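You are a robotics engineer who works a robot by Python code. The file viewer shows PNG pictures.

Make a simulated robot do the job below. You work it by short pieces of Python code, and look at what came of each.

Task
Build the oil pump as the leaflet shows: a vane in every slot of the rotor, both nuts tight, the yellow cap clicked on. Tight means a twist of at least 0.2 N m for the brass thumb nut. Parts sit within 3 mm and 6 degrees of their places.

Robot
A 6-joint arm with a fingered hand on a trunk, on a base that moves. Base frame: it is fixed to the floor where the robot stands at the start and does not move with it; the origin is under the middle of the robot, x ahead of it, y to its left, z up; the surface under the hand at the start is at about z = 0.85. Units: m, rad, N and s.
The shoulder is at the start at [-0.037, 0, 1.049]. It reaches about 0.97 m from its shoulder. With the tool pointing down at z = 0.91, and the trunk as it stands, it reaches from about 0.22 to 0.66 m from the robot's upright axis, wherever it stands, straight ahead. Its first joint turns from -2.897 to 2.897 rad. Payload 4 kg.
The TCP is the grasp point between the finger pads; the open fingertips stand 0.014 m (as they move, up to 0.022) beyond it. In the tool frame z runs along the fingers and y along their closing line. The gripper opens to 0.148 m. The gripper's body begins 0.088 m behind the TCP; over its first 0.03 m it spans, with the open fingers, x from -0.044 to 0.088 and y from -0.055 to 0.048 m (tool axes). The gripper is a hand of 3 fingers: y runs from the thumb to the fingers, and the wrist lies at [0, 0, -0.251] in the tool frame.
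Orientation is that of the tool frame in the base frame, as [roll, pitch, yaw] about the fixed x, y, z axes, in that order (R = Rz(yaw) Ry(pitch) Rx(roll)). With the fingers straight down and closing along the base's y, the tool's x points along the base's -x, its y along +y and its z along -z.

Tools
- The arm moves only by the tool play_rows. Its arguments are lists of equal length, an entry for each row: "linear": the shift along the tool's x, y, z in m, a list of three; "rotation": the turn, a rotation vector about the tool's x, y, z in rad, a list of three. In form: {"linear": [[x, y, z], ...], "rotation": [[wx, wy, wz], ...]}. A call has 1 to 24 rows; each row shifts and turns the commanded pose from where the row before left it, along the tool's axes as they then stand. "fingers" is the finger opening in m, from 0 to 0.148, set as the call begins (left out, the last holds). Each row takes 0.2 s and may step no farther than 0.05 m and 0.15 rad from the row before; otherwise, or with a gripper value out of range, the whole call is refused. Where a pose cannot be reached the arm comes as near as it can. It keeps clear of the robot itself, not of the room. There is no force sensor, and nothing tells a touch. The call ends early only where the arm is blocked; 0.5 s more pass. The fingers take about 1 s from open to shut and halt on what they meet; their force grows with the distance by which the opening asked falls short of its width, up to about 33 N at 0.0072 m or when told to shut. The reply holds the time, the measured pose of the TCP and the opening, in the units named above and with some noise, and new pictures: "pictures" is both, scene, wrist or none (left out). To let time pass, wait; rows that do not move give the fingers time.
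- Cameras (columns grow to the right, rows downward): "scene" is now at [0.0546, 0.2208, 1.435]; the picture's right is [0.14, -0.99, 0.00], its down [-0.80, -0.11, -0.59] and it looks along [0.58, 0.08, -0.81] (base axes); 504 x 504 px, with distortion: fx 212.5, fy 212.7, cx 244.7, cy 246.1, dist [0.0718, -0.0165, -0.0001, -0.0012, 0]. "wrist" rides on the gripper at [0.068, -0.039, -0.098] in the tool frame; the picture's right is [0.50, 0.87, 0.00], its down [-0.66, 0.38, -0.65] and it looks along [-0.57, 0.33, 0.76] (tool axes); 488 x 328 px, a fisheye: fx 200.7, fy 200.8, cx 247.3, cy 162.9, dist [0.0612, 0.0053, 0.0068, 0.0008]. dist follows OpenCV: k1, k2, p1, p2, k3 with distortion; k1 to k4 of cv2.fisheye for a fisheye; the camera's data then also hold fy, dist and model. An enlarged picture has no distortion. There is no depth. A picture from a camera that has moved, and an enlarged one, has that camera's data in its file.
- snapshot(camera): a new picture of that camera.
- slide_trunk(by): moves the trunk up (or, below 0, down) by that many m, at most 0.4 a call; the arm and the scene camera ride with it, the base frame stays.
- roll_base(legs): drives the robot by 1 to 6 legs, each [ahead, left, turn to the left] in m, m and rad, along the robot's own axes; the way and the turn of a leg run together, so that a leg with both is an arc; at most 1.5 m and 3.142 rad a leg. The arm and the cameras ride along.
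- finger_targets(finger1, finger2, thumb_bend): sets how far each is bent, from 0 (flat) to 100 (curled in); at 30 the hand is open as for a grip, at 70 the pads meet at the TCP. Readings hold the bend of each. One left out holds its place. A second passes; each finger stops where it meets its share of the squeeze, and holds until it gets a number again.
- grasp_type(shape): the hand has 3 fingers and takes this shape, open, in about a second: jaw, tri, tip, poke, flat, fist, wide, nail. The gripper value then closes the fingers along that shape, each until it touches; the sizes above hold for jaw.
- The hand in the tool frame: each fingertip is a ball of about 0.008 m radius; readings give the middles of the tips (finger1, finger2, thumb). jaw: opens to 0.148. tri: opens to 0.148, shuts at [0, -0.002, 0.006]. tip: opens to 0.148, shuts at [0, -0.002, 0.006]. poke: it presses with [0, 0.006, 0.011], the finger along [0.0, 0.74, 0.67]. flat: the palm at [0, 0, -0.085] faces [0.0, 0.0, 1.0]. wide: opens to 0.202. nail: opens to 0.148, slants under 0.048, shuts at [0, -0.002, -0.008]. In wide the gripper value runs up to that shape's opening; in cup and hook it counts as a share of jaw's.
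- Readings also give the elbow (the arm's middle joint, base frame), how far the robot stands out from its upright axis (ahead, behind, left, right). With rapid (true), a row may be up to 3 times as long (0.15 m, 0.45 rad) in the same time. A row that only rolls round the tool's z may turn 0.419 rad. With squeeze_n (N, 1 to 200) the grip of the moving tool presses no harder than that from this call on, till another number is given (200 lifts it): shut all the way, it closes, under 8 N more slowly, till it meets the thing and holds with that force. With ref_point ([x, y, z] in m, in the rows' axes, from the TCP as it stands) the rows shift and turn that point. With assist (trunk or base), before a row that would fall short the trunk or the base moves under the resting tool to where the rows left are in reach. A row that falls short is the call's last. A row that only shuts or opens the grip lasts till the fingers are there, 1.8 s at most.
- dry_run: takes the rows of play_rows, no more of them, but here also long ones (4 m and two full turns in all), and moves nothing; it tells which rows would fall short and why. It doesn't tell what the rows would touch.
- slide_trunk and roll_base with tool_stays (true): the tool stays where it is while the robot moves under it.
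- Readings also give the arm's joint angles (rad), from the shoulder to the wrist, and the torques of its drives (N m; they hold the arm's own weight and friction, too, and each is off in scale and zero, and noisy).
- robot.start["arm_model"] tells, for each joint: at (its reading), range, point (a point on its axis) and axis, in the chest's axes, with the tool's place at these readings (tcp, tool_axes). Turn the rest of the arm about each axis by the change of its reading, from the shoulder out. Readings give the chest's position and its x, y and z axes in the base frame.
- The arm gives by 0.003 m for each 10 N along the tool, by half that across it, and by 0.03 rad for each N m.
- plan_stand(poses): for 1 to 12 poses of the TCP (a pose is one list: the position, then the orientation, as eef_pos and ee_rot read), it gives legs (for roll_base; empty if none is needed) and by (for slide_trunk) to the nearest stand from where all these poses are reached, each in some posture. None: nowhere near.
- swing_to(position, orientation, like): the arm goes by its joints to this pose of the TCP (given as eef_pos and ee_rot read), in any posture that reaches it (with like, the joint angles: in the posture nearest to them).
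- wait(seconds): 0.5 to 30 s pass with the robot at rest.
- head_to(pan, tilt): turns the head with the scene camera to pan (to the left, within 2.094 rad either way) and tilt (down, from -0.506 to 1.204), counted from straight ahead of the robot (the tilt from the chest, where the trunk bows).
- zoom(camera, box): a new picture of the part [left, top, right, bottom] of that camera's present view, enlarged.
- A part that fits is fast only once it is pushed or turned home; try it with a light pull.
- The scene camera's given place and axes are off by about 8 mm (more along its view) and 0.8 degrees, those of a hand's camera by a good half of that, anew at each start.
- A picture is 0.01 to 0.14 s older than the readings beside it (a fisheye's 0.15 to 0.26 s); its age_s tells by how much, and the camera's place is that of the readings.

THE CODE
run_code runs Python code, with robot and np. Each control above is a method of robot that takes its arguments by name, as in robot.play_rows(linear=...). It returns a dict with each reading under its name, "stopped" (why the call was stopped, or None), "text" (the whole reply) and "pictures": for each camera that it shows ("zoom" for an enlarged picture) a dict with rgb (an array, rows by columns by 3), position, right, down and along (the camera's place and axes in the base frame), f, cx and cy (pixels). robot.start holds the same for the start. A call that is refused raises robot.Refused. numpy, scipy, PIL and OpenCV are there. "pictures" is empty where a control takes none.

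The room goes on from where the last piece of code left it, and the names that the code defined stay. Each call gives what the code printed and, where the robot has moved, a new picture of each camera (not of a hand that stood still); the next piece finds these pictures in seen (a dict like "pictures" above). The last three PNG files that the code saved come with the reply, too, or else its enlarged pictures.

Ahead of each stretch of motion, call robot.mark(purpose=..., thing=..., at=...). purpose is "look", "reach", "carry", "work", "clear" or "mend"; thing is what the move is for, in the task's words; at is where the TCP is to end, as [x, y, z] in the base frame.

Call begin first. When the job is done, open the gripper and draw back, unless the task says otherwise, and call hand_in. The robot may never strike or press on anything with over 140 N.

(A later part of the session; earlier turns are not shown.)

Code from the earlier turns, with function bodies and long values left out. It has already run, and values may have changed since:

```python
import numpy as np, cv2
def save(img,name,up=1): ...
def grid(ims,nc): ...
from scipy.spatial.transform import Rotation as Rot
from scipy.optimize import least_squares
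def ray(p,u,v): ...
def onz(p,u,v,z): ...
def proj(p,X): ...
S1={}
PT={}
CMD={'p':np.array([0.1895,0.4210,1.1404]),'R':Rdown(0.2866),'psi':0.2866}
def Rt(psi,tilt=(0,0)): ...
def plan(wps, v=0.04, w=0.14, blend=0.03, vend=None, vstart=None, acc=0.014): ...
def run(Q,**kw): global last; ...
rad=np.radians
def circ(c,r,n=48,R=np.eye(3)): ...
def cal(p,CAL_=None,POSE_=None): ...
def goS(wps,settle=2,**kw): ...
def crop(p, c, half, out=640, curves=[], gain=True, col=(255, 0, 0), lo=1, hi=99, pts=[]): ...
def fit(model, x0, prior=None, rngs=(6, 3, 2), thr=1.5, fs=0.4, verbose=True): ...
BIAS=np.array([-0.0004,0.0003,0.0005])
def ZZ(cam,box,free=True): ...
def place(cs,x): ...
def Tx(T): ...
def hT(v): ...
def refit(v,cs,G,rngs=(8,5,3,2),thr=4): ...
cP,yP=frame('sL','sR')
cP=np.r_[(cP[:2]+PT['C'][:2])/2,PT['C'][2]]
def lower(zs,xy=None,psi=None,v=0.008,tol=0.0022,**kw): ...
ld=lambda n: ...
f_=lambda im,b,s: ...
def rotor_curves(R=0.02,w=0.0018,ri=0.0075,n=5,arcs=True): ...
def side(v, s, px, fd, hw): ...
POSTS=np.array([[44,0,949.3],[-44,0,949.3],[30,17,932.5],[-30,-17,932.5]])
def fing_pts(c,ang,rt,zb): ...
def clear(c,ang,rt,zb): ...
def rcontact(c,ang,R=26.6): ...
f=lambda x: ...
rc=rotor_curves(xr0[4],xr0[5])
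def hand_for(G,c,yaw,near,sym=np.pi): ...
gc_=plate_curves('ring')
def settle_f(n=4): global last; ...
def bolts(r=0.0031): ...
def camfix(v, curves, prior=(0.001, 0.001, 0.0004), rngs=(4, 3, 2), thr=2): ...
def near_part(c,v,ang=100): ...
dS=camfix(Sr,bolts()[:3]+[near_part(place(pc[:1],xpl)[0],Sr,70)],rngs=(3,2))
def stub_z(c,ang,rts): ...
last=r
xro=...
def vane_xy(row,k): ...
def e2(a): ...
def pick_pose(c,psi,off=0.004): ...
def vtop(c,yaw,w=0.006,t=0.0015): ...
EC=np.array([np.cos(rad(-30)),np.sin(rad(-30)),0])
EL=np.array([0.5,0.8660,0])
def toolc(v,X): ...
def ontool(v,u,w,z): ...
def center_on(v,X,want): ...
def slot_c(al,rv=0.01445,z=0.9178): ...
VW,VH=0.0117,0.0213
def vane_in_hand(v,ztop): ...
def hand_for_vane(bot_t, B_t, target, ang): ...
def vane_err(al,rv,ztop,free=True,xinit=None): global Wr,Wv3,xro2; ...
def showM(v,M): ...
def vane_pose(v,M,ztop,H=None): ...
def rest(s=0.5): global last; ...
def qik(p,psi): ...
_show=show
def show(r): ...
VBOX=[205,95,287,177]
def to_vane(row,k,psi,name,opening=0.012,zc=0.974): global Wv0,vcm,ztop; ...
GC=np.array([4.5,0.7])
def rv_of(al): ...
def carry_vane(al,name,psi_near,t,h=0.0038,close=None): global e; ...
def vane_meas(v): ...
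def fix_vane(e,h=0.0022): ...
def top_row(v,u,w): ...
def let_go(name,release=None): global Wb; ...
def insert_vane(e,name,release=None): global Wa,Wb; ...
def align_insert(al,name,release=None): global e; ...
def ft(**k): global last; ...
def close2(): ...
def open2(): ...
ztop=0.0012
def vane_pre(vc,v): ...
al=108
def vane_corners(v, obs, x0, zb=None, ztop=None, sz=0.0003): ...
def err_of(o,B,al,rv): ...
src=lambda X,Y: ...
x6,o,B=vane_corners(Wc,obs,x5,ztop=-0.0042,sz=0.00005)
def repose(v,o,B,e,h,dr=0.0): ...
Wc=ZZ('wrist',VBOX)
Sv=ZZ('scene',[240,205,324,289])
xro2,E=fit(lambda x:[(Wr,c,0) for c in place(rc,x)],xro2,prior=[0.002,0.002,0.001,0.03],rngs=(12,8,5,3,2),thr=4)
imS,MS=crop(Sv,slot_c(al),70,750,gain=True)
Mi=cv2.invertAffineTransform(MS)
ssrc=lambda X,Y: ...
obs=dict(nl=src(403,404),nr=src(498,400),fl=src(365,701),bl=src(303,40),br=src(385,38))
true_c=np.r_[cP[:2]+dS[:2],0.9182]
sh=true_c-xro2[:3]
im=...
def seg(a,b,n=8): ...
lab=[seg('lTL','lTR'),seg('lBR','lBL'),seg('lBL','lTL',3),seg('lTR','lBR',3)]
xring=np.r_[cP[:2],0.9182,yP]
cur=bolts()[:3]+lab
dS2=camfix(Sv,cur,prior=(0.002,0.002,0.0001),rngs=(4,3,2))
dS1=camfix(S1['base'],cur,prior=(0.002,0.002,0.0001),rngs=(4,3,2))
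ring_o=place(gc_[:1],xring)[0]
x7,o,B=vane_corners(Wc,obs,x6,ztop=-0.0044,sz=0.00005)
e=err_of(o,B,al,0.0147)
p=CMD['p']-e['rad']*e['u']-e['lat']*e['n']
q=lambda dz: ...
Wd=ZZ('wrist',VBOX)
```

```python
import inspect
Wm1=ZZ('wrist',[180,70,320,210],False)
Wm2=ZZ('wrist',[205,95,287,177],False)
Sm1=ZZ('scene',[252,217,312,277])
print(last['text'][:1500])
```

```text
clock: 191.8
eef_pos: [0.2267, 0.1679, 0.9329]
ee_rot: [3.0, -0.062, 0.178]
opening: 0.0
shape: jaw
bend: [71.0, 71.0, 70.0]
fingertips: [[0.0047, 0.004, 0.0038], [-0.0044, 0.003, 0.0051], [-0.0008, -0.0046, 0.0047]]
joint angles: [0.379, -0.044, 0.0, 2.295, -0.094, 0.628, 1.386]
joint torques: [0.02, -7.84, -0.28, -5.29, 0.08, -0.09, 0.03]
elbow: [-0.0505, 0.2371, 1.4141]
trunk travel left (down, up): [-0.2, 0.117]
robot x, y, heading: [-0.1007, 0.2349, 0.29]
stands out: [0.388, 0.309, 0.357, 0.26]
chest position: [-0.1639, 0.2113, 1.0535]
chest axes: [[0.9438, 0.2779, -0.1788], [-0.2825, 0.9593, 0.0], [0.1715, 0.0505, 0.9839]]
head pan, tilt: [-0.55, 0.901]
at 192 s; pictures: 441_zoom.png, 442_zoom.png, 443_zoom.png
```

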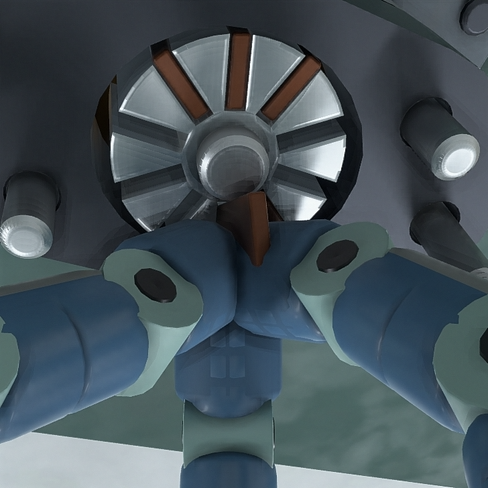

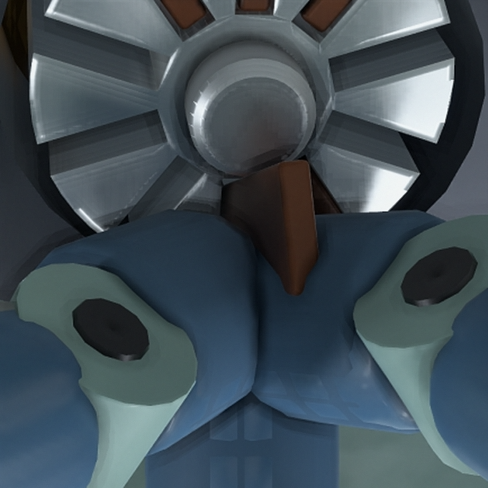

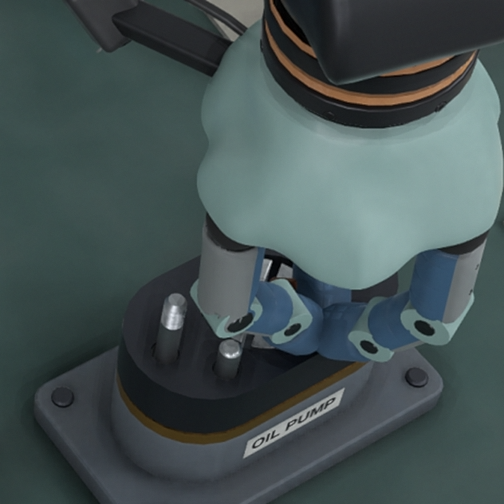

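```python
print(VW,VH,GC,EC,EL,ztop)
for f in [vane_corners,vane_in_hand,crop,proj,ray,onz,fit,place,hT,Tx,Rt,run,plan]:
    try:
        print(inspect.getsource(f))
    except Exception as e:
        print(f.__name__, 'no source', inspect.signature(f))
im=crop(Wm2,(272,228),90,900,gain=True)[0]
print(type(im))
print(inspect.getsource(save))
```

```text
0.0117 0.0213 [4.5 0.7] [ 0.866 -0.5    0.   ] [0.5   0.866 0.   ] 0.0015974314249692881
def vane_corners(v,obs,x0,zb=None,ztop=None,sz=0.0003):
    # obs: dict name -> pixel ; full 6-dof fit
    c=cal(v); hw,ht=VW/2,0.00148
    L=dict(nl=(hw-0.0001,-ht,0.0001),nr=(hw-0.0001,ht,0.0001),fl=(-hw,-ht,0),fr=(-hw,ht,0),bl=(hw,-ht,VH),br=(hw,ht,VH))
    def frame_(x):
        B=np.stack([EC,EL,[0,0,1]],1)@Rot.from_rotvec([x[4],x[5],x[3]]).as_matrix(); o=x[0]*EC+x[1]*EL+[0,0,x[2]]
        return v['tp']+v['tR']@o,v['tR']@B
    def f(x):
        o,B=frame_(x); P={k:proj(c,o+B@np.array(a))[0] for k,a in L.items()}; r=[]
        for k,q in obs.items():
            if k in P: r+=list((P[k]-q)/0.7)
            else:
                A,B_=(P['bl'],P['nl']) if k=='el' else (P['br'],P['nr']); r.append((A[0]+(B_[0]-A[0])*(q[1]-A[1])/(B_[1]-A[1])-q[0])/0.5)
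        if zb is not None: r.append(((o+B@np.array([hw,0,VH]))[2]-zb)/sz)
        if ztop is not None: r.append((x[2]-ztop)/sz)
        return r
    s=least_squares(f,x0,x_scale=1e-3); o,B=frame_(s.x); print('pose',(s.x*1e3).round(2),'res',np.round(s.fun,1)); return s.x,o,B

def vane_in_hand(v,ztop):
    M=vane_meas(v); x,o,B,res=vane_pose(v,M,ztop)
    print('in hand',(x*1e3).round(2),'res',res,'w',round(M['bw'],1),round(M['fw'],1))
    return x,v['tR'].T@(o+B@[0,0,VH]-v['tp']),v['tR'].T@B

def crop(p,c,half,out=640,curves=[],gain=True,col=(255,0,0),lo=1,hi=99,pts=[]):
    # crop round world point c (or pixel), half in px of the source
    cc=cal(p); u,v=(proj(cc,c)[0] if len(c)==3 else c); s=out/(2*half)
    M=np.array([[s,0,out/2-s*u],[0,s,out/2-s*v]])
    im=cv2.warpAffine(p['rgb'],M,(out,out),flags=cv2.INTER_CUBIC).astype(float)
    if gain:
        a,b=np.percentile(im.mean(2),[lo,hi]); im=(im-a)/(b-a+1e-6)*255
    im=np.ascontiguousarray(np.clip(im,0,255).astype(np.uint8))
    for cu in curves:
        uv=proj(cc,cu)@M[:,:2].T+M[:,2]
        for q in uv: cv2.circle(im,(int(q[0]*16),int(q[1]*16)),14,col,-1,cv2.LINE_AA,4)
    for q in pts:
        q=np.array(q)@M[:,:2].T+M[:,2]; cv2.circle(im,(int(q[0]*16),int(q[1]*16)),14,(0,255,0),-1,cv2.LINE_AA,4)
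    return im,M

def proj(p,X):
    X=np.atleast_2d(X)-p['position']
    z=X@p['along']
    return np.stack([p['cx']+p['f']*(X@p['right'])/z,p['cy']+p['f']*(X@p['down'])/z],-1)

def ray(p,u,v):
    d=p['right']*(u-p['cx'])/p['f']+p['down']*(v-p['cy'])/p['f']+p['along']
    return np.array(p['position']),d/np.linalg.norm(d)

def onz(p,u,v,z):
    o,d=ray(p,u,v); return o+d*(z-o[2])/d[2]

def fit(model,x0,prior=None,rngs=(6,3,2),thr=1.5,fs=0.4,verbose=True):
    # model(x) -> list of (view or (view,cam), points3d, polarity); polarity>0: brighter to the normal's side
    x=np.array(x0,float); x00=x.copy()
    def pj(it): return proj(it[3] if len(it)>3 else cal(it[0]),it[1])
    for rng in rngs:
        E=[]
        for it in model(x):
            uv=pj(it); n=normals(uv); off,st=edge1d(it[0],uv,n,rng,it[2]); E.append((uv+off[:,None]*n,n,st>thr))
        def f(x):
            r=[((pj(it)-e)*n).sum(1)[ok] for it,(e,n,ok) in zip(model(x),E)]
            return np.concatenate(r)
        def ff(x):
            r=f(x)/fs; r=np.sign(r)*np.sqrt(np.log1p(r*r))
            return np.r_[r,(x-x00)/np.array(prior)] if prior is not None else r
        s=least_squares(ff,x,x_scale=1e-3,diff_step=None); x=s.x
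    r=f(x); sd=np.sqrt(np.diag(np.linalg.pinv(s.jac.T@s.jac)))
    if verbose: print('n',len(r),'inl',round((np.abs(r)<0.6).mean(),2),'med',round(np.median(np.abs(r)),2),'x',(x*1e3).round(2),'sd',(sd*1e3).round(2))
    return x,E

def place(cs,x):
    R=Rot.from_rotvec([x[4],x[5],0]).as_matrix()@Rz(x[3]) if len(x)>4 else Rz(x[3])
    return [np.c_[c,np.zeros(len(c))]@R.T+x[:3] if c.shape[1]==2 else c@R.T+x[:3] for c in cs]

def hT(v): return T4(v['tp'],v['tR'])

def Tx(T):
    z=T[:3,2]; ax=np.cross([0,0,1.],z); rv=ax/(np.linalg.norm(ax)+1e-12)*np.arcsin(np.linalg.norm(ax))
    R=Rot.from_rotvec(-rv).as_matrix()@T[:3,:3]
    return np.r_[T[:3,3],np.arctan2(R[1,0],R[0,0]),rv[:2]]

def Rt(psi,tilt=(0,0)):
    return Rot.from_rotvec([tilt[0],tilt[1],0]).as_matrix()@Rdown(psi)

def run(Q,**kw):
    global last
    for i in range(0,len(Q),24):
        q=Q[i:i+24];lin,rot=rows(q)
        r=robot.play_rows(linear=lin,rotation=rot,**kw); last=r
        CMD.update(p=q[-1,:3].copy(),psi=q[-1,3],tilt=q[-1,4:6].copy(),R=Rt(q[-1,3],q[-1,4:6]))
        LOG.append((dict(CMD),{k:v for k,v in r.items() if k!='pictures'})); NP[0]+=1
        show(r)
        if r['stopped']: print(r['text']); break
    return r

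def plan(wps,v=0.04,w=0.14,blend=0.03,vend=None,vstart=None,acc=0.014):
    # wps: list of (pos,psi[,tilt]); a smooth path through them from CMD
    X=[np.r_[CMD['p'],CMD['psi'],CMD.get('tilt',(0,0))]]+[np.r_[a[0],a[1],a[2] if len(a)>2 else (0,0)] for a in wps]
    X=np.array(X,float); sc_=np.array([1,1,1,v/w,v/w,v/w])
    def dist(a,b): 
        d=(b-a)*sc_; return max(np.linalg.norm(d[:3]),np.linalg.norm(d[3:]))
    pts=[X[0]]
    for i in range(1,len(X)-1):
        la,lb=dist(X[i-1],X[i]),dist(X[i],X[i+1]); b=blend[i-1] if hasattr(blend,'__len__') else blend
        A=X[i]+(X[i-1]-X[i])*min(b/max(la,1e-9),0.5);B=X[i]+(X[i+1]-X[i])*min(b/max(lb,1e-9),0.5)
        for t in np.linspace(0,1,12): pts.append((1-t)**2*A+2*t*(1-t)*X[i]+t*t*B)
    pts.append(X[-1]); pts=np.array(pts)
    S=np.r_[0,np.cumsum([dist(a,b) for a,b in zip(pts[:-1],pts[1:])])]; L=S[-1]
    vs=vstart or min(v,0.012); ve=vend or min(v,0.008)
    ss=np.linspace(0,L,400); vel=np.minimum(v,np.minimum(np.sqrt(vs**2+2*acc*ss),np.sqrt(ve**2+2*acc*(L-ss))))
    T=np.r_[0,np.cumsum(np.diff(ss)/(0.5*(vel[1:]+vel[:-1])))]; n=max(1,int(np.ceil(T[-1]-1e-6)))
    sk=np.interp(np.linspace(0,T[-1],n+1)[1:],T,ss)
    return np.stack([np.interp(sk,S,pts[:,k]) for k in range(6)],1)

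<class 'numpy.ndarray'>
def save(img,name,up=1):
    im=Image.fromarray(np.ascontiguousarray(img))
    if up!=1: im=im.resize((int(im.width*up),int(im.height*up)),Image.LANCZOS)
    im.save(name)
at 192 s; pictures: none, as the robot has not moved
```

```python
Wm3=ZZ('wrist',[235,116,271,152],False)
g=(np.clip(Wm3['rgb']/255.,0,1)**0.6*255).astype(np.uint8)
im=np.clip((Wm3['rgb'].astype(float)-10)*2.2,0,255).astype(np.uint8)
save(im,'m3.png',2)
```

```text
at 192 s; pictures: m3.png
```

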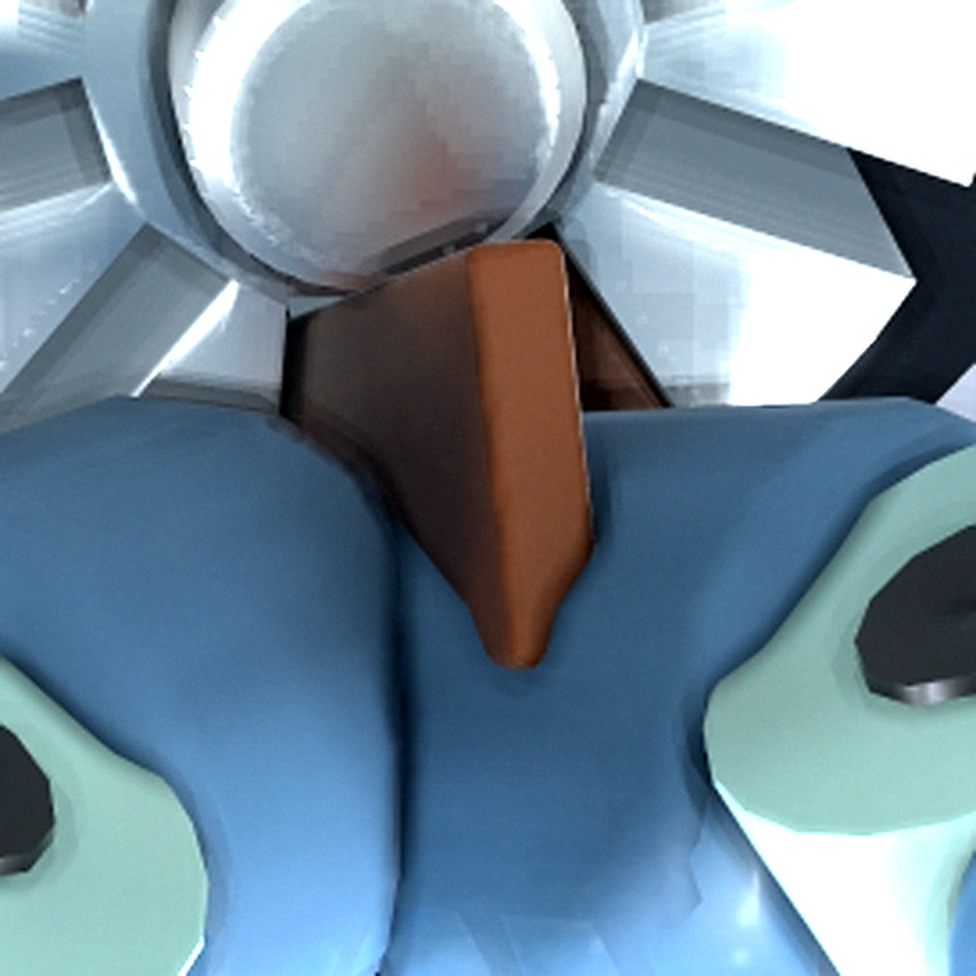

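```python
def vfit(v,pts,edges,x0,pri=None):
    # pts: list of (local xyz, pixel); edges: list of (A,B,pixel on line); pose: origin=top centre, B cols = near(+x), lateral, down
    c=cal(v); B0=np.stack([EC,EL,[0,0,1]],1)
    def fr(x): return v['tp']+v['tR']@(B0@x[:3]), v['tR']@B0@Rot.from_rotvec(x[3:]).as_matrix()
    def f(x):
        o,B=fr(x); r=[]
        for a,q in pts: r+=list((proj(c,o+B@np.array(a))[0]-q)/1.5)
        for a,b,q in edges:
            A,Bq=proj(c,np.array([o+B@np.array(a),o+B@np.array(b)])); d=(Bq-A)/np.linalg.norm(Bq-A); r.append(((np.array(q)-A)@[-d[1],d[0]])/1.0)
        if pri is not None: r+=list(pri(o,B,x))
        return r
    s=least_squares(f,x0,x_scale=[1e-3]*3+[0.05]*3); o,B=fr(s.x); print('x',(s.x*1e3).round(1),'res',np.round(s.fun,1)); return s.x,o,B
hw,ht=VW/2,0.00148
def vbox(o,B):
    cs=[]
    C=lambda a,b,c:o+B@np.array([a*hw,b*ht,c*VH])
    t=np.linspace(0,1,25)[:,None]
    for b in (-1,1):
        for a in (-1,1): cs.append(C(a,b,0)*(1-t)+C(a,b,1)*t)
        for c in (0,1): cs.append(C(-1,b,c)*(1-t)+C(1,b,c)*t)
    return cs
Wr=ZZ('wrist',[195,55,297,157],False)
xro2,E=fit(lambda x:[(Wr,c,0) for c in place(rc,x)],xro,prior=[0.002,0.002,0.001,0.02],rngs=(10,7,5,3,2),thr=4)
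h2=lambda p:np.array(p)/2.
def pri(o,B,x): return [((o+B@[-hw,0,VH])[2]-(xro2[2]-0.0005))/0.002]
x,o,B=vfit(Wm3,[((hw,-ht,VH),h2((463,244))),((hw,ht,VH),h2((560,236)))],
   [((hw,-ht,VH),(hw,-ht,0),h2((492,600))),((hw,ht,VH),(hw,ht,0),h2((593,530))),((hw,-ht,VH),(-hw,-ht,VH),h2((300,314)))],np.r_[0.0,0.001,0.0,0,0.7,0.4],pri)
a=xro2[3]+rad(108); u,n=e2(a),e2(a+np.pi/2)
for nm,l in dict(bn=(hw,0,VH),bf=(-hw,0,VH),tn=(hw,0,0),tf=(-hw,0,0)).items():
    d=o+B@np.array(l)-xro2[:3]; print(nm,(np.array([d@u,d@n,d[2]])*1e3).round(1))
print('normal',np.array([B[:,1]@u,B[:,1]@n,B[2,1]]).round(2))
for t in last['fingertips']:
    d=Wm3['tp']+Wm3['tR']@np.array(t)-xro2[:3]; print('tip',(np.array([d@u,d@n,d[2]])*1e3).round(1))
save(crop(Wm2,(262,250),150,900,curves=vbox(o,B))[0],'m4.png')
```

```text
n 113 inl 0.97 med 0.18 x [ 245.41  178.94  919.   1866.4 ] sd [0.01 0.02 0.05 0.52]
x [  -1.5    7.3   -1.2  118.1 1036.     7.2] res [-0.9  0.4  1.3 -0.4  1.  -1.3  0.   0.4]
bn [ 0.8  2.7 10.3]
bf [6.8 4.1 0.3]
tn [18.8  4.6 21.5]
tf [24.8  6.  11.5]
normal [-0.14  0.99  0.05]
tip [18.4  4.3 11.3]
tip [26.2 -0.2  9.3]
tip [19.8 -5.6  8.9]
at 192 s; pictures: m4.png
```

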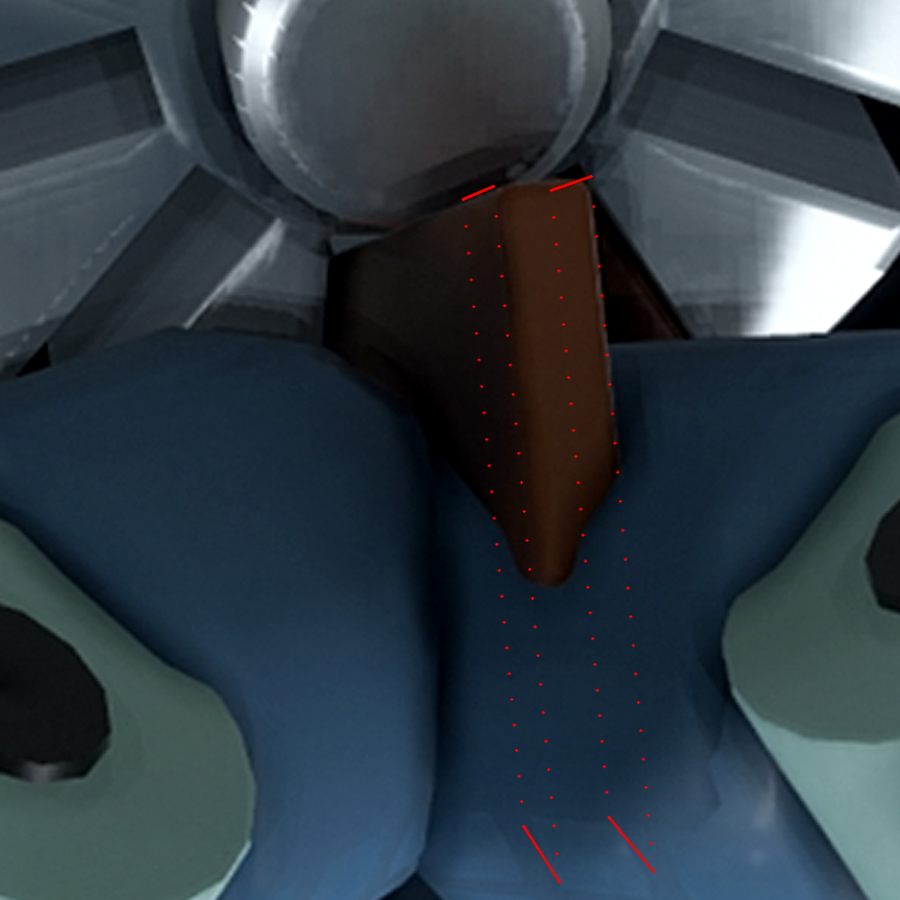

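```python
def rep(o,B,al=108):
    a=xro2[3]+rad(al); u,n=e2(a),e2(a+np.pi/2)
    for nm,l in dict(bn=(hw,0,VH),bf=(-hw,0,VH),tn=(hw,0,0),tf=(-hw,0,0)).items():
        d=o+B@np.array(l)-xro2[:3]; print(nm,(np.array([d@u,d@n,d[2]])*1e3).round(1),end=' ')
    print('normal',np.array([B[:,1]@u,B[:,1]@n,B[2,1]]).round(2))
ims=[]
for far in [(288,320),(230,343)]:
    x,o,B=vfit(Wm3,[((hw,-ht,VH),h2((463,246))),((hw,ht,VH),h2((560,238))),((-hw,-ht,VH),h2(far))],
   [((hw,-ht,VH),(hw,-ht,0),h2((492,600))),((hw,ht,VH),(hw,ht,0),h2((593,530)))],np.r_[0.0,0.001,0.0,0,0.7,0.4],pri)
    rep(o,B); ims.append(crop(Wm2,(262,250),150,800,curves=vbox(o,B))[0])
save(np.hstack(ims),'m4.png')
```

```text
x [  2.4   5.   -9.6 277.9 873.  355.6] res [-0.4 -0.9  0.1  1.   0.6 -0.2  2.2 -2.5  3.6]
bn [-2.   1.5 15.3] bf [ 5.3 -1.5  6.6] tn [14.5  2.8 28.8] tf [21.8 -0.1 20.1] normal [ 0.11  0.97 -0.23]
x [  5.7   4.1 -15.7 321.3 806.3 478.1] res [-0.5 -1.7 -0.6  2.1  1.2 -0.6  2.8 -2.9  6.3]
bn [-4.6  0.3 19.9] bf [ 2.9 -4.  12. ] tn [11.2  1.5 34.2] tf [18.7 -2.9 26.3] normal [ 0.21  0.93 -0.31]
at 192 s; pictures: m4.png
```

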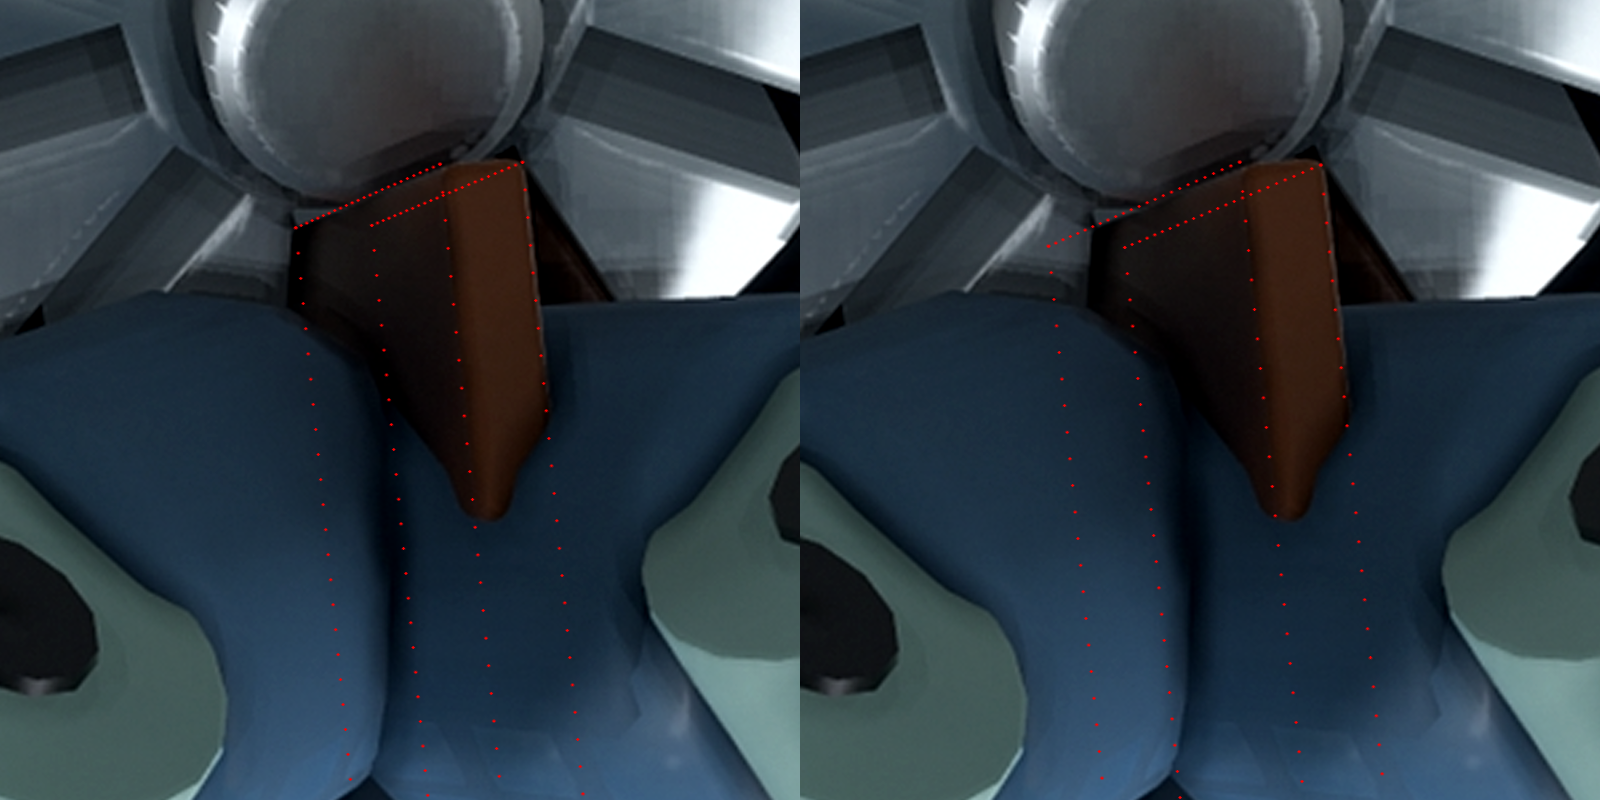

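```python
acc=np.mean([ZZ('wrist',[235,116,271,152],False)['rgb'].astype(float) for i in range(4)],0)
im=np.clip((acc-5)*4.5,0,255).astype(np.uint8)[90:290,100:350]
save(im,'m3.png',5)
print([ (len(c),c.min(0).round(4),c.max(0).round(4)) for c in rc][:4])
```

```text
[(5, array([0.0095, 0.0018]), array([0.0189, 0.0018])), (5, array([ 0.0095, -0.0018]), array([ 0.0189, -0.0018])), (4, array([0.0182, 0.0032]), array([0.0202, 0.0093])), (5, array([0.0066, 0.007 ]), array([0.0143, 0.0126]))]
at 192 s; pictures: m3.png
```

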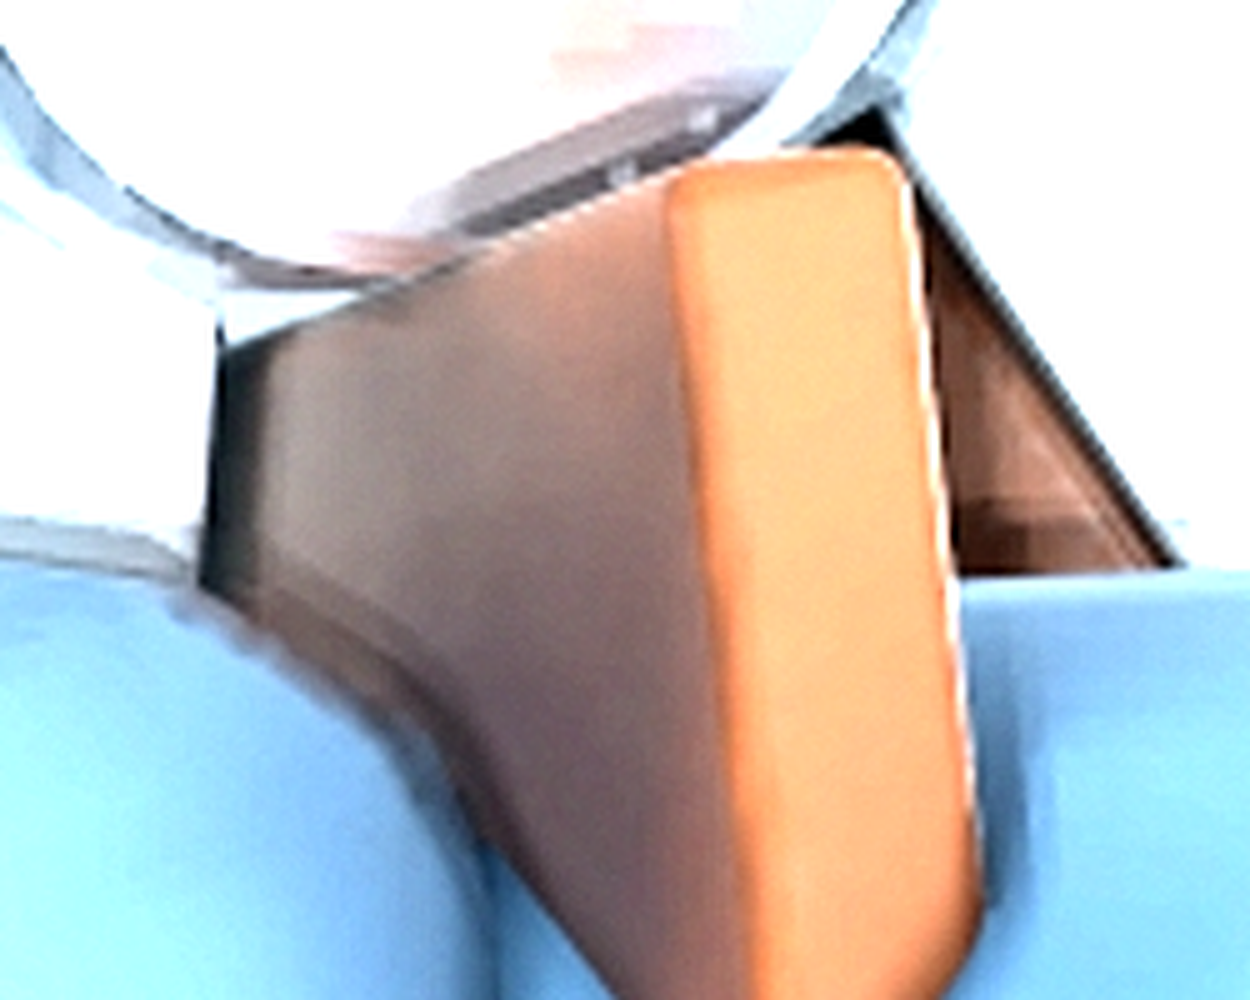

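```python
c=cal(Wm3); a=xro2[3]+rad(108); u,n=e2(a),e2(a+np.pi/2)
loc=lambda P:(np.array([(P-xro2[:3])@u,(P-xro2[:3])@n,(P-xro2[:3])[2]])*1e3).round(1)
P1=onz(c,144.4,159.6,xro2[2]);P2=onz(c,140,206,xro2[2]); print(loc(P1),loc(P2),loc(c['position']))
for gap in (0.0002,0.0012):
  def pri(o,B,x): return [((P1-o)@B[:,1]+ht+gap)/0.0002,((P2-o)@B[:,1]+ht+gap)/0.0002]
  x,o,B=vfit(Wm3,[],[((hw,-ht,VH),(hw,-ht,0),(232.6,130)),((hw,-ht,VH),(hw,-ht,0),(249,280)),((hw,ht,VH),(hw,ht,0),(282,126)),((hw,ht,VH),(hw,ht,0),(297,270)),
   ((hw,-ht,VH),(-hw,-ht,VH),(144.4,159.6)),((hw,-ht,VH),(-hw,-ht,VH),(230,126)),((hw,-ht,VH),(hw,ht,VH),(244,120.4)),((hw,-ht,VH),(hw,ht,VH),(276,119.6))],np.r_[0.0,0.005,-0.002,0.2,0.87,0.3],pri)
  rep(o,B)
  for t in last['fingertips']:
    print('tip in vane',(B.T@(Wm3['tp']+Wm3['tR']@np.array(t)-o)*1e3).round(1))
save(crop(Wm2,(262,250),150,900,curves=vbox(o,B))[0],'m4.png')
```

```text
[ 9.3 -1.6  0. ] [12.7 -1.7  0. ] [-49.5 -19.8 100.3]
x [ -0.1   6.   -4.7 255.  928.8 258.4] res [ 0.3  0.1  0.1  0.1  0.  -2.  -1.7 -0.2 -0.1  0.1]
bn [ 0.   2.4 11.7] bf [7.1 0.6 2.5] tn [17.   4.2 24.4] tf [24.1  2.4 15.2] normal [ 0.03  0.98 -0.18]
tip in vane [-5.2  2.4  6.7]
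tip in vane [-12.2  -1.5   2. ]
tip in vane [-9.5 -6.8  7.9]
x [ -0.9   6.2  -3.2 242.4 942.2 229.5] res [ 0.4  0.1  0.   0.1  0.  -1.8 -1.7  0.   0.1 -0.1]
bn [ 0.7  2.7 10.5] bf [7.6 1.2 1.2] tn [17.8  4.6 23. ] tf [24.8  3.1 13.7] normal [ 0.01  0.99 -0.15]
tip in vane [-3.8  1.5  6.4]
tip in vane [-10.6  -2.6   1.7]
tip in vane [-7.8 -7.8  7.6]
at 192 s; pictures: m4.png
```

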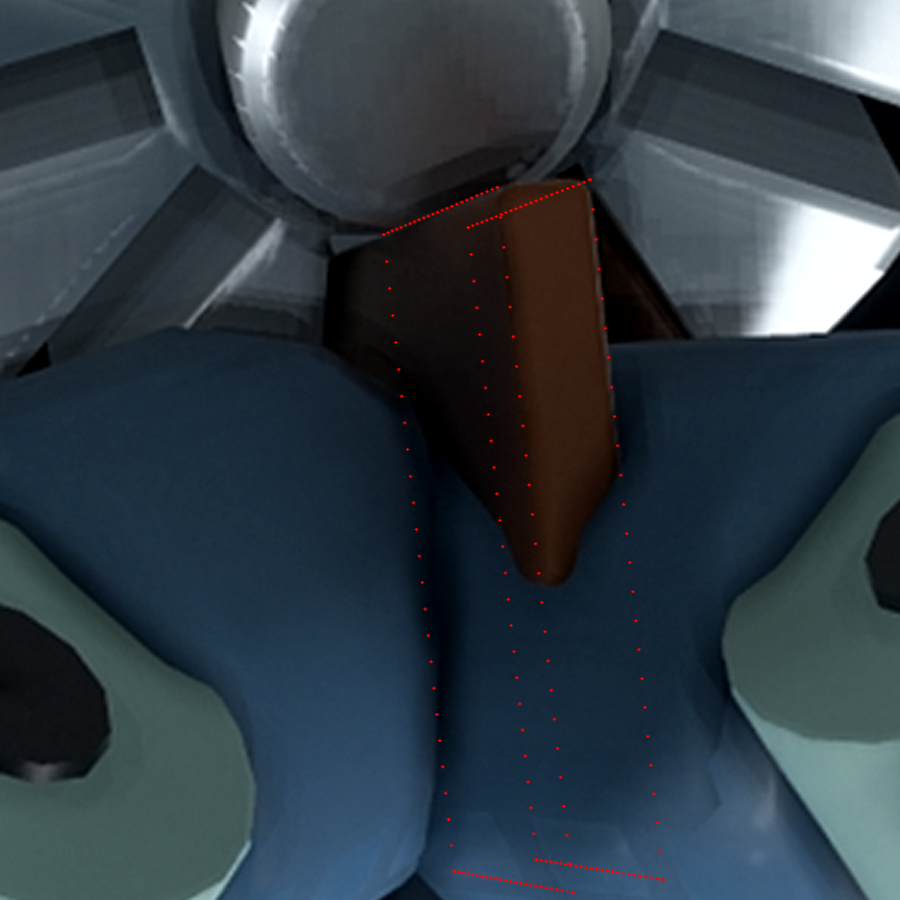

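```python
for gap in (0.0001,0.0008):
  def pri(o,B,x): return [((P1-o)@B[:,1]+ht+gap)/0.0002,((P2-o)@B[:,1]+ht+gap)/0.0002]
  x,o,B=vfit(Wm3,[],[((hw,-ht,0),(-hw,-ht,0),(232.6,130)),((hw,-ht,0),(-hw,-ht,0),(249,280)),((hw,ht,0),(-hw,ht,0),(282,126)),((hw,ht,0),(-hw,ht,0),(297,270)),
   ((hw,-ht,0),(hw,-ht,VH),(144.4,159.6)),((hw,-ht,0),(hw,-ht,VH),(230,126)),((hw,-ht,0),(hw,ht,0),(244,120.4)),((hw,-ht,0),(hw,ht,0),(276,119.6))],np.r_[0.018,0.005,-0.004,0.2,-0.65,0.0],pri)
  rep(o,B)
  for t in last['fingertips']:
    print('tip in vane',(B.T@(Wm3['tp']+Wm3['tR']@np.array(t)-o)*1e3).round(1))
save(crop(Wm2,(262,250),150,900,curves=vbox(o,B))[0],'m4.png')
```

```text
x [  15.8    6.2   -0.4  358.5 -626.6    3.4] res [ 0.3  0.1  0.1  0.2  0.  -2.  -1.7 -0.2 -0.1  0.1]
bn [12.8 -1.  -4.9] bf [22.1 -0.   2.1] tn [-0.   2.4 11.8] tf [ 9.3  3.4 18.8] normal [ 0.03  0.98 -0.18]
tip in vane [-8.7  2.5 11.2]
tip in vane [-13.4  -1.4  18.2]
tip in vane [-7.5 -6.7 15.5]
x [  15.4    6.3    0.5  338.7 -619.2   -4.3] res [ 0.4  0.1  0.   0.1  0.  -1.9 -1.7 -0.  -0.  -0. ]
bn [13.1 -0.4 -5.8] bf [22.5  0.6  1.1] tn [ 0.4  2.6 11. ] tf [ 9.8  3.6 17.9] normal [ 0.01  0.99 -0.16]
tip in vane [-8.9  1.9 10.2]
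tip in vane [-13.6  -2.1  17.1]
tip in vane [-7.7 -7.4 14.3]
at 192 s; pictures: m4.png
```

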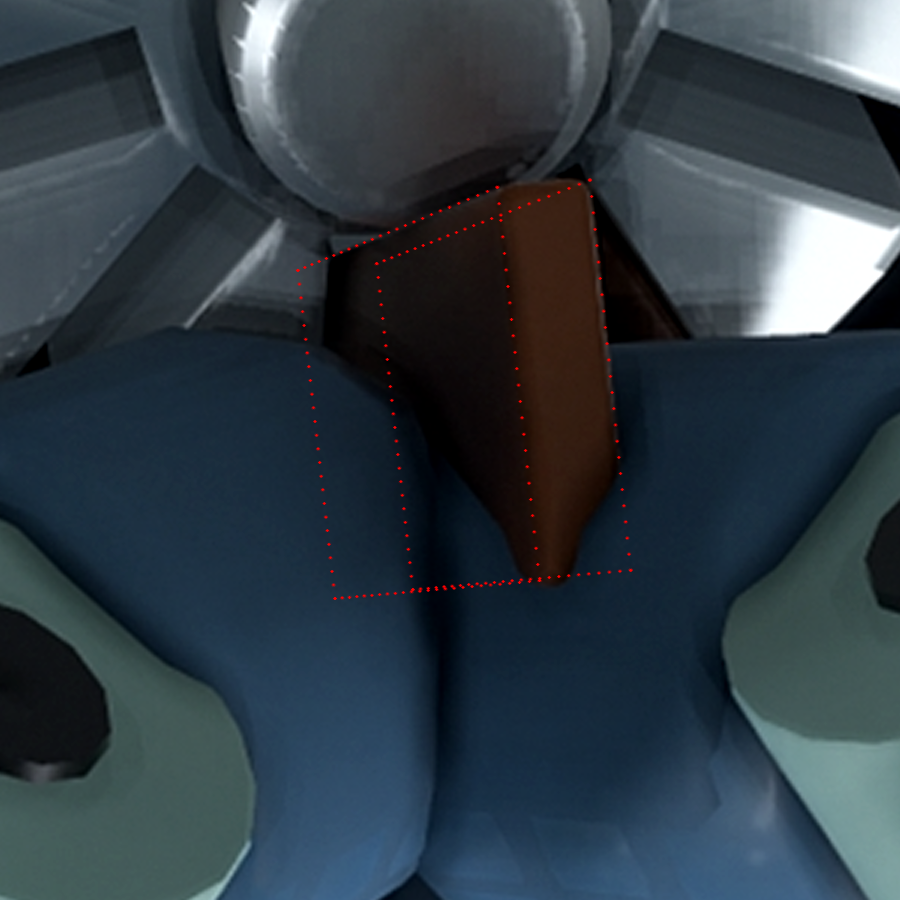

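```python
print(POSTS, BIAS, xro, xro2, cP)
oV,BV=o.copy(),B.copy()
p0=CMD['p'].copy(); cR=np.r_[xro[:2],0]
wps=[(p0+0.005*u+[0,0,0.005],CMD['psi'],CMD['tilt']),(np.r_[(p0+0.002*u)[:2],0.960],rad(-165),(0,0)),(np.r_[(cR-BIAS)[:2],0.960],rad(-115)),(np.r_[(cR-BIAS)[:2],0.938],rad(-115))]
Q=plan(wps,v=0.025,blend=[0.003,0.008,0.008],vstart=0.004,vend=0.004,acc=0.012)
Pv=np.vstack(vbox(oV,BV))
for q in Q:
    R=Rt(q[3],q[4:6]); d=[]
    for k,a in enumerate((150,30,-90)):
        tip=q[:3]+BIAS+Rot.from_rotvec([q[4],q[5],0]).as_matrix()@(0.0155*e2(q[3]+rad(a))+[0,0,-0.006])
        d.append(np.linalg.norm(Pv-tip,axis=1).min())
    print((q[:3]*1e3).round(1),np.degrees(q[3]).round(),'vane',(np.array(d)*1e3).round(1))
```

```text
[[ 44.    0.  949.3]
 [-44.    0.  949.3]
 [ 30.   17.  932.5]
 [-30.  -17.  932.5]] [-0.0004  0.0003  0.0005] [0.2446 0.178  0.9185 1.8654] [0.2454 0.1789 0.919  1.8664] [0.2457 0.1784 0.8903]
[222.7 164.7 939.6] -169.0 vane [ 9.3 24.4 16.5]
[224.4 165.9 955. ] -166.0 vane [15.2 31.8 23.7]
[227.4 167.6 960. ] -159.0 vane [18.3 31.6 26.8]
[230.6 169.5 960. ] -151.0 vane [18.6 28.3 26.4]
[233.7 171.3 960. ] -143.0 vane [20.2 25.  25.8]
[236.9 173.1 960. ] -135.0 vane [22.4 22.2 25.2]
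[240.1 174.9 960. ] -127.0 vane [24.8 20.3 24.4]
[243.3 176.7 960. ] -119.0 vane [27.1 19.6 23.6]
[245.  177.7 947.8] -115.0 vane [19.1 10.4 16.1]
[245.  177.7 938. ] -115.0 vane [14.9  9.4 15.1]
at 192 s; pictures: none, as the robot has not moved
```

```python
cR=np.r_[xro[:2]-BIAS[:2]+[0.0005,0.0003],0]
robot.mark(purpose='mend',thing='vane 5 (turn the rotor so that it drops in)',at=[cR[0],cR[1],0.931])
wps=[(p0+0.005*u+[0,0,0.005],CMD['psi'],CMD['tilt']),(np.r_[(p0+0.002*u)[:2],0.958],rad(-163),(0,0)),(np.r_[cR[:2],0.958],rad(-108)),(np.r_[cR[:2],0.9365],rad(-108))]
r=goS(wps,v=0.025,blend=[0.003,0.008,0.008],vstart=0.003,vend=0.004,acc=0.008,settle=0,fingers=0.013,squeeze_n=20)
rest(0.6); _show(last); print(last['fingertips'],last['joint_torques'] if 'joint_torques' in last else last.keys())
Wm5=ZZ('wrist',[185,75,307,197]); Sm2=ZZ('scene',[252,217,312,277])
```

```text
t 195.2 pos [245.3 179.1 936.1] err [-0.2  1.1 -0.4] rerr [-6.5 -0.6 -3.6] psi -108.0 open 0.013 bend [66.0, 67.0, 66.0] q [0.426, 0.04, 0.0, 2.159, 0.098, 0.78, 0.115] tau [1.5, -10.68, -0.32, -5.9, -0.13, -0.17, 0.0] 
[[0.0131, 0.0074, 0.0061], [-0.0113, 0.0059, 0.0048], [0.0008, -0.0144, 0.0057]] dict_keys(['stopped', 'text', 'clock', 'eef_pos', 'ee_rot', 'opening', 'shape', 'bend', 'fingertips', 'joint angles', 'joint torques', 'elbow', 'trunk travel left (down, up)', 'robot x, y, heading', 'stands out', 'chest position', 'chest axes', 'head pan, tilt', 'pictures'])
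at 195 s; pictures: scene, wrist, 452_zoom.png, 453_zoom.png
```

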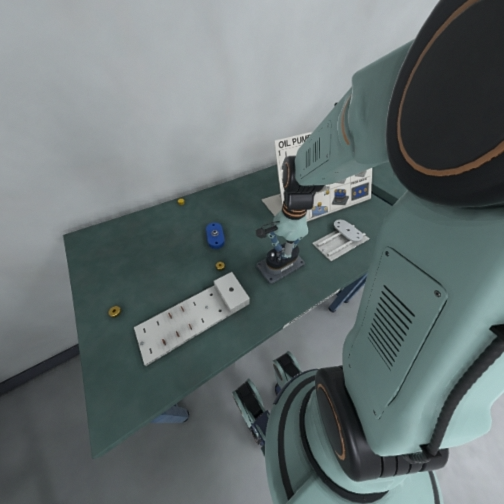

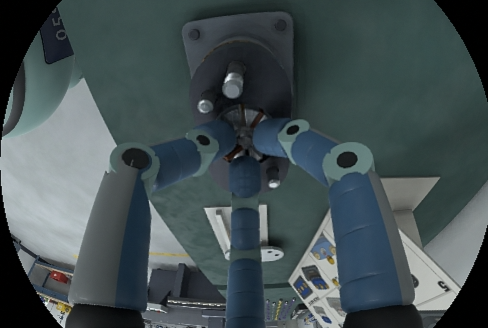

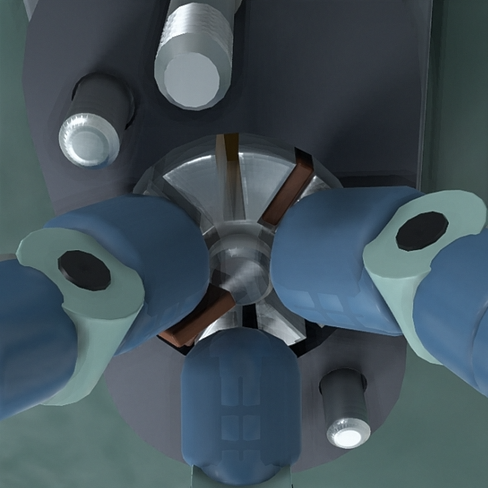

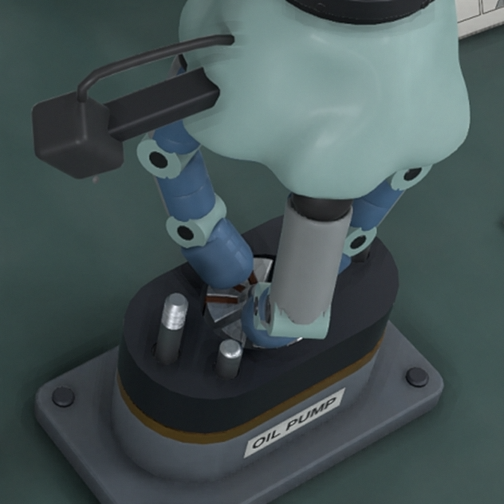

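```python
Wm6=ZZ('wrist',[215,112,273,170]); Sm3=ZZ('scene',[264,237,300,273])
def slots(x,z=0):
    cs=[]
    for al in range(0,360,36):
        cs.append(np.array([x[:3]+r_*e2(x[3]+rad(al))+[0,0,z] for r_ in np.linspace(0.009,0.02,4 if al!=108 else 14)]))
    return cs
a_=crop(Wm6,(244,244),244,900,curves=slots(xro2))[0]; b_=crop(Sm3,np.r_[xro[:3]],130,900,curves=slots(xro))[0]
save(np.hstack([a_,b_]),'m6.png')
```

```text
at 195 s; pictures: m6.png
```

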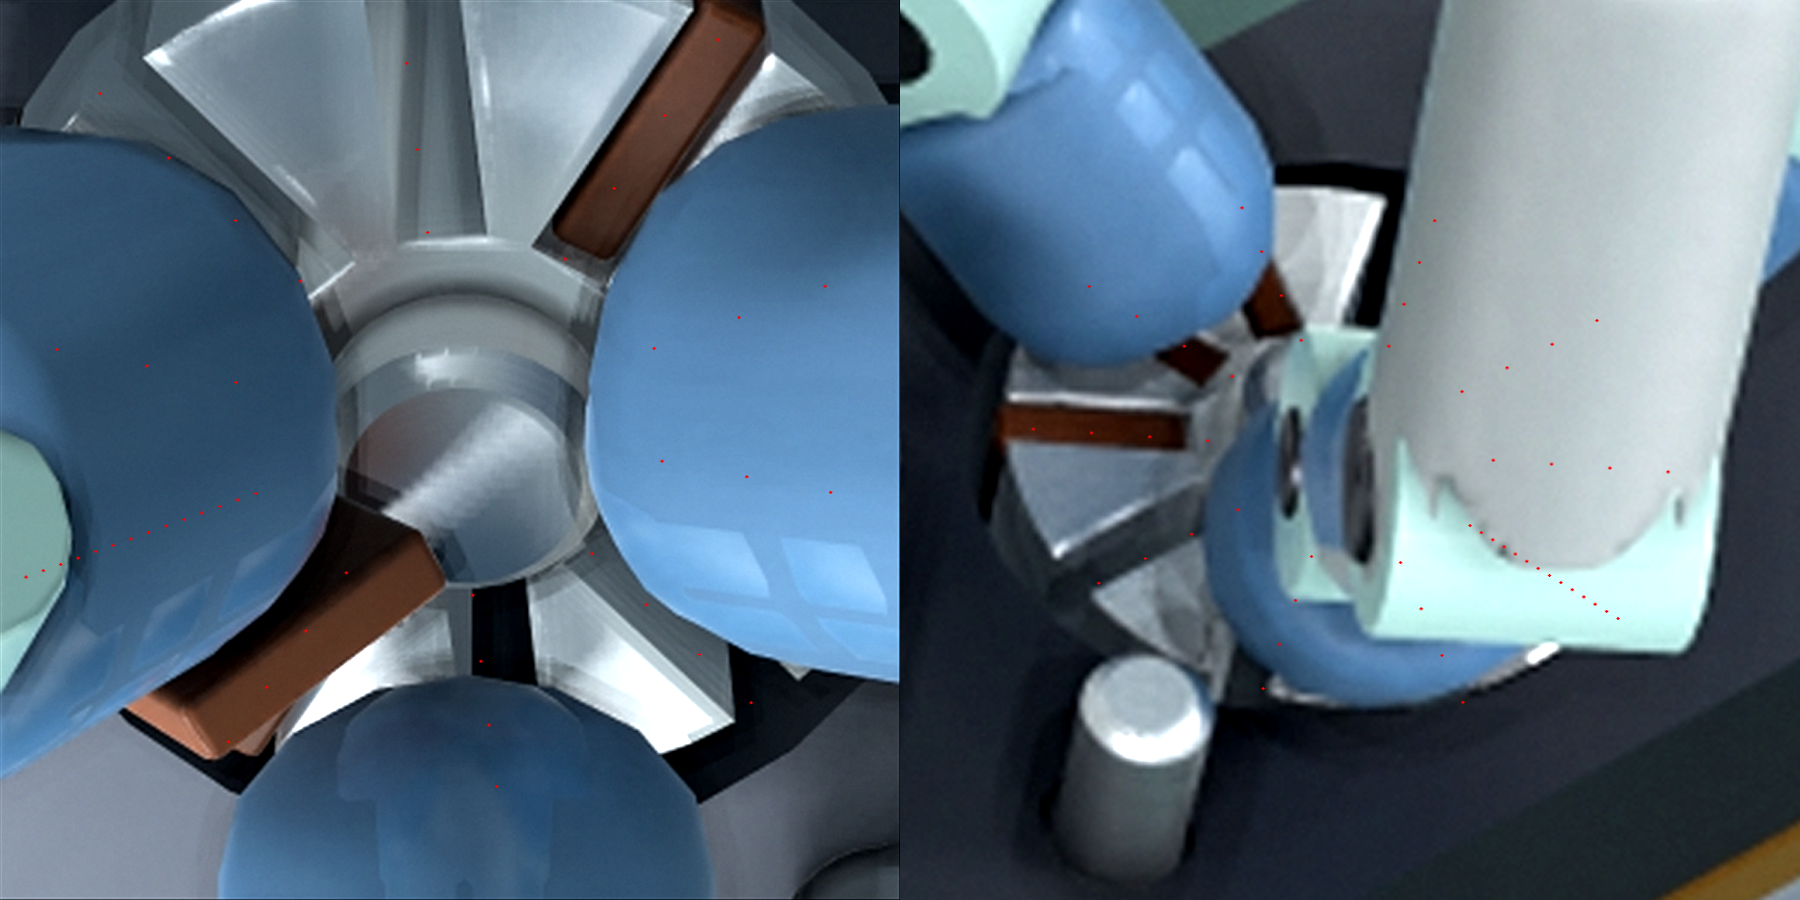

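```python
Wr=ZZ('wrist',[195,75,297,177])
def visible(v,cs,x):
    out=[]
    for c in place(cs,x):
        uv=proj(cal(v),c).round().astype(int); px=v['rgb'][np.clip(uv[:,1],0,487),np.clip(uv[:,0],0,487)].astype(float)
        out.append(((px[:,2]-px[:,0])<22).all())
    return [c for c,o_ in zip(cs,out) if o_]
rcv=visible(Wr,rc,xro2); print(len(rcv))
xro2,E=fit(lambda x:[(Wr,c,0) for c in place(rcv,x)],xro,prior=[0.002,0.002,0.0005,0.02],rngs=(10,7,5,3,2),thr=4)
print('hand',(Wr['tp']*1e3).round(1),'cmd',CMD['p']*1e3)
tm=np.mean(last['fingertips'],0); off=(xro2[:3]-Wr['tp'])[:2]; print('rotor - TCP',off*1e3,'tips mean',(Wr['tR']@tm)*1e3)
save(crop(Wr,(244,244),244,900,curves=place(rcv,xro2))[0],'m6.png')
```

```text
9
n 34 inl 0.79 med 0.3 x [ 245.98  178.78  918.29 1867.81] sd [0.02 0.11 0.19 1.13]
hand [245.5 179.1 936.3] cmd [245.5 178.  936.5]
rotor - TCP [ 0.4644 -0.3323] tips mean [-0.0747  0.9129 -5.5375]
at 195 s; pictures: m6.png
```

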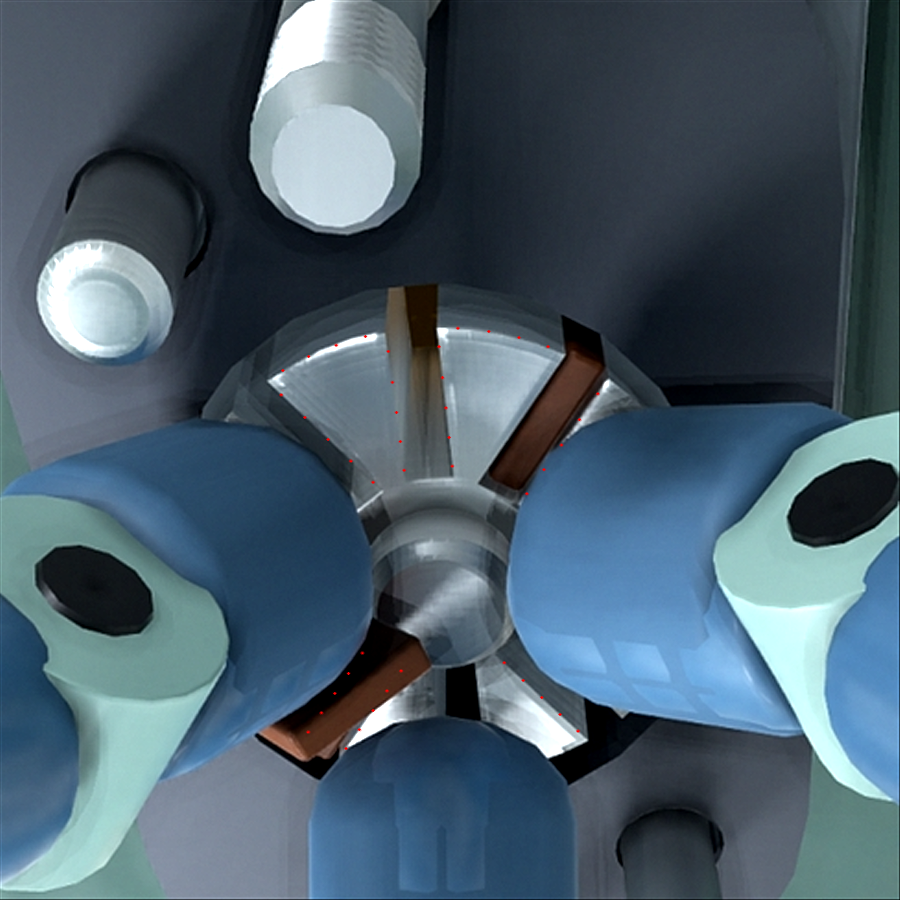

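```python
xy=CMD['p'][:2]+[0.0004,-0.0007]
r=run(np.array([np.r_[xy,z,CMD['psi'],0,0] for z in (0.9345,0.9325,0.9312,0.9305)])); _show(last); print(last['fingertips'])
```

```text
t 196.5 pos [245.3 178.9 933.3] err [-0.6  1.6  2.8] rerr [-6.2  0.3 -0.6] psi -108.0 open 0.0135 bend [67.0, 68.0, 66.0] q [0.424, 0.047, 0.0, 2.166, 0.096, 0.766, 0.113] tau [2.35, -8.66, -0.23, -5.34, -0.7, -0.84, -0.05] 
[[0.0113, 0.007, 0.0065], [-0.0112, 0.005, 0.0054], [0.0008, -0.0144, 0.0057]]
at 197 s; pictures: scene, wrist
```

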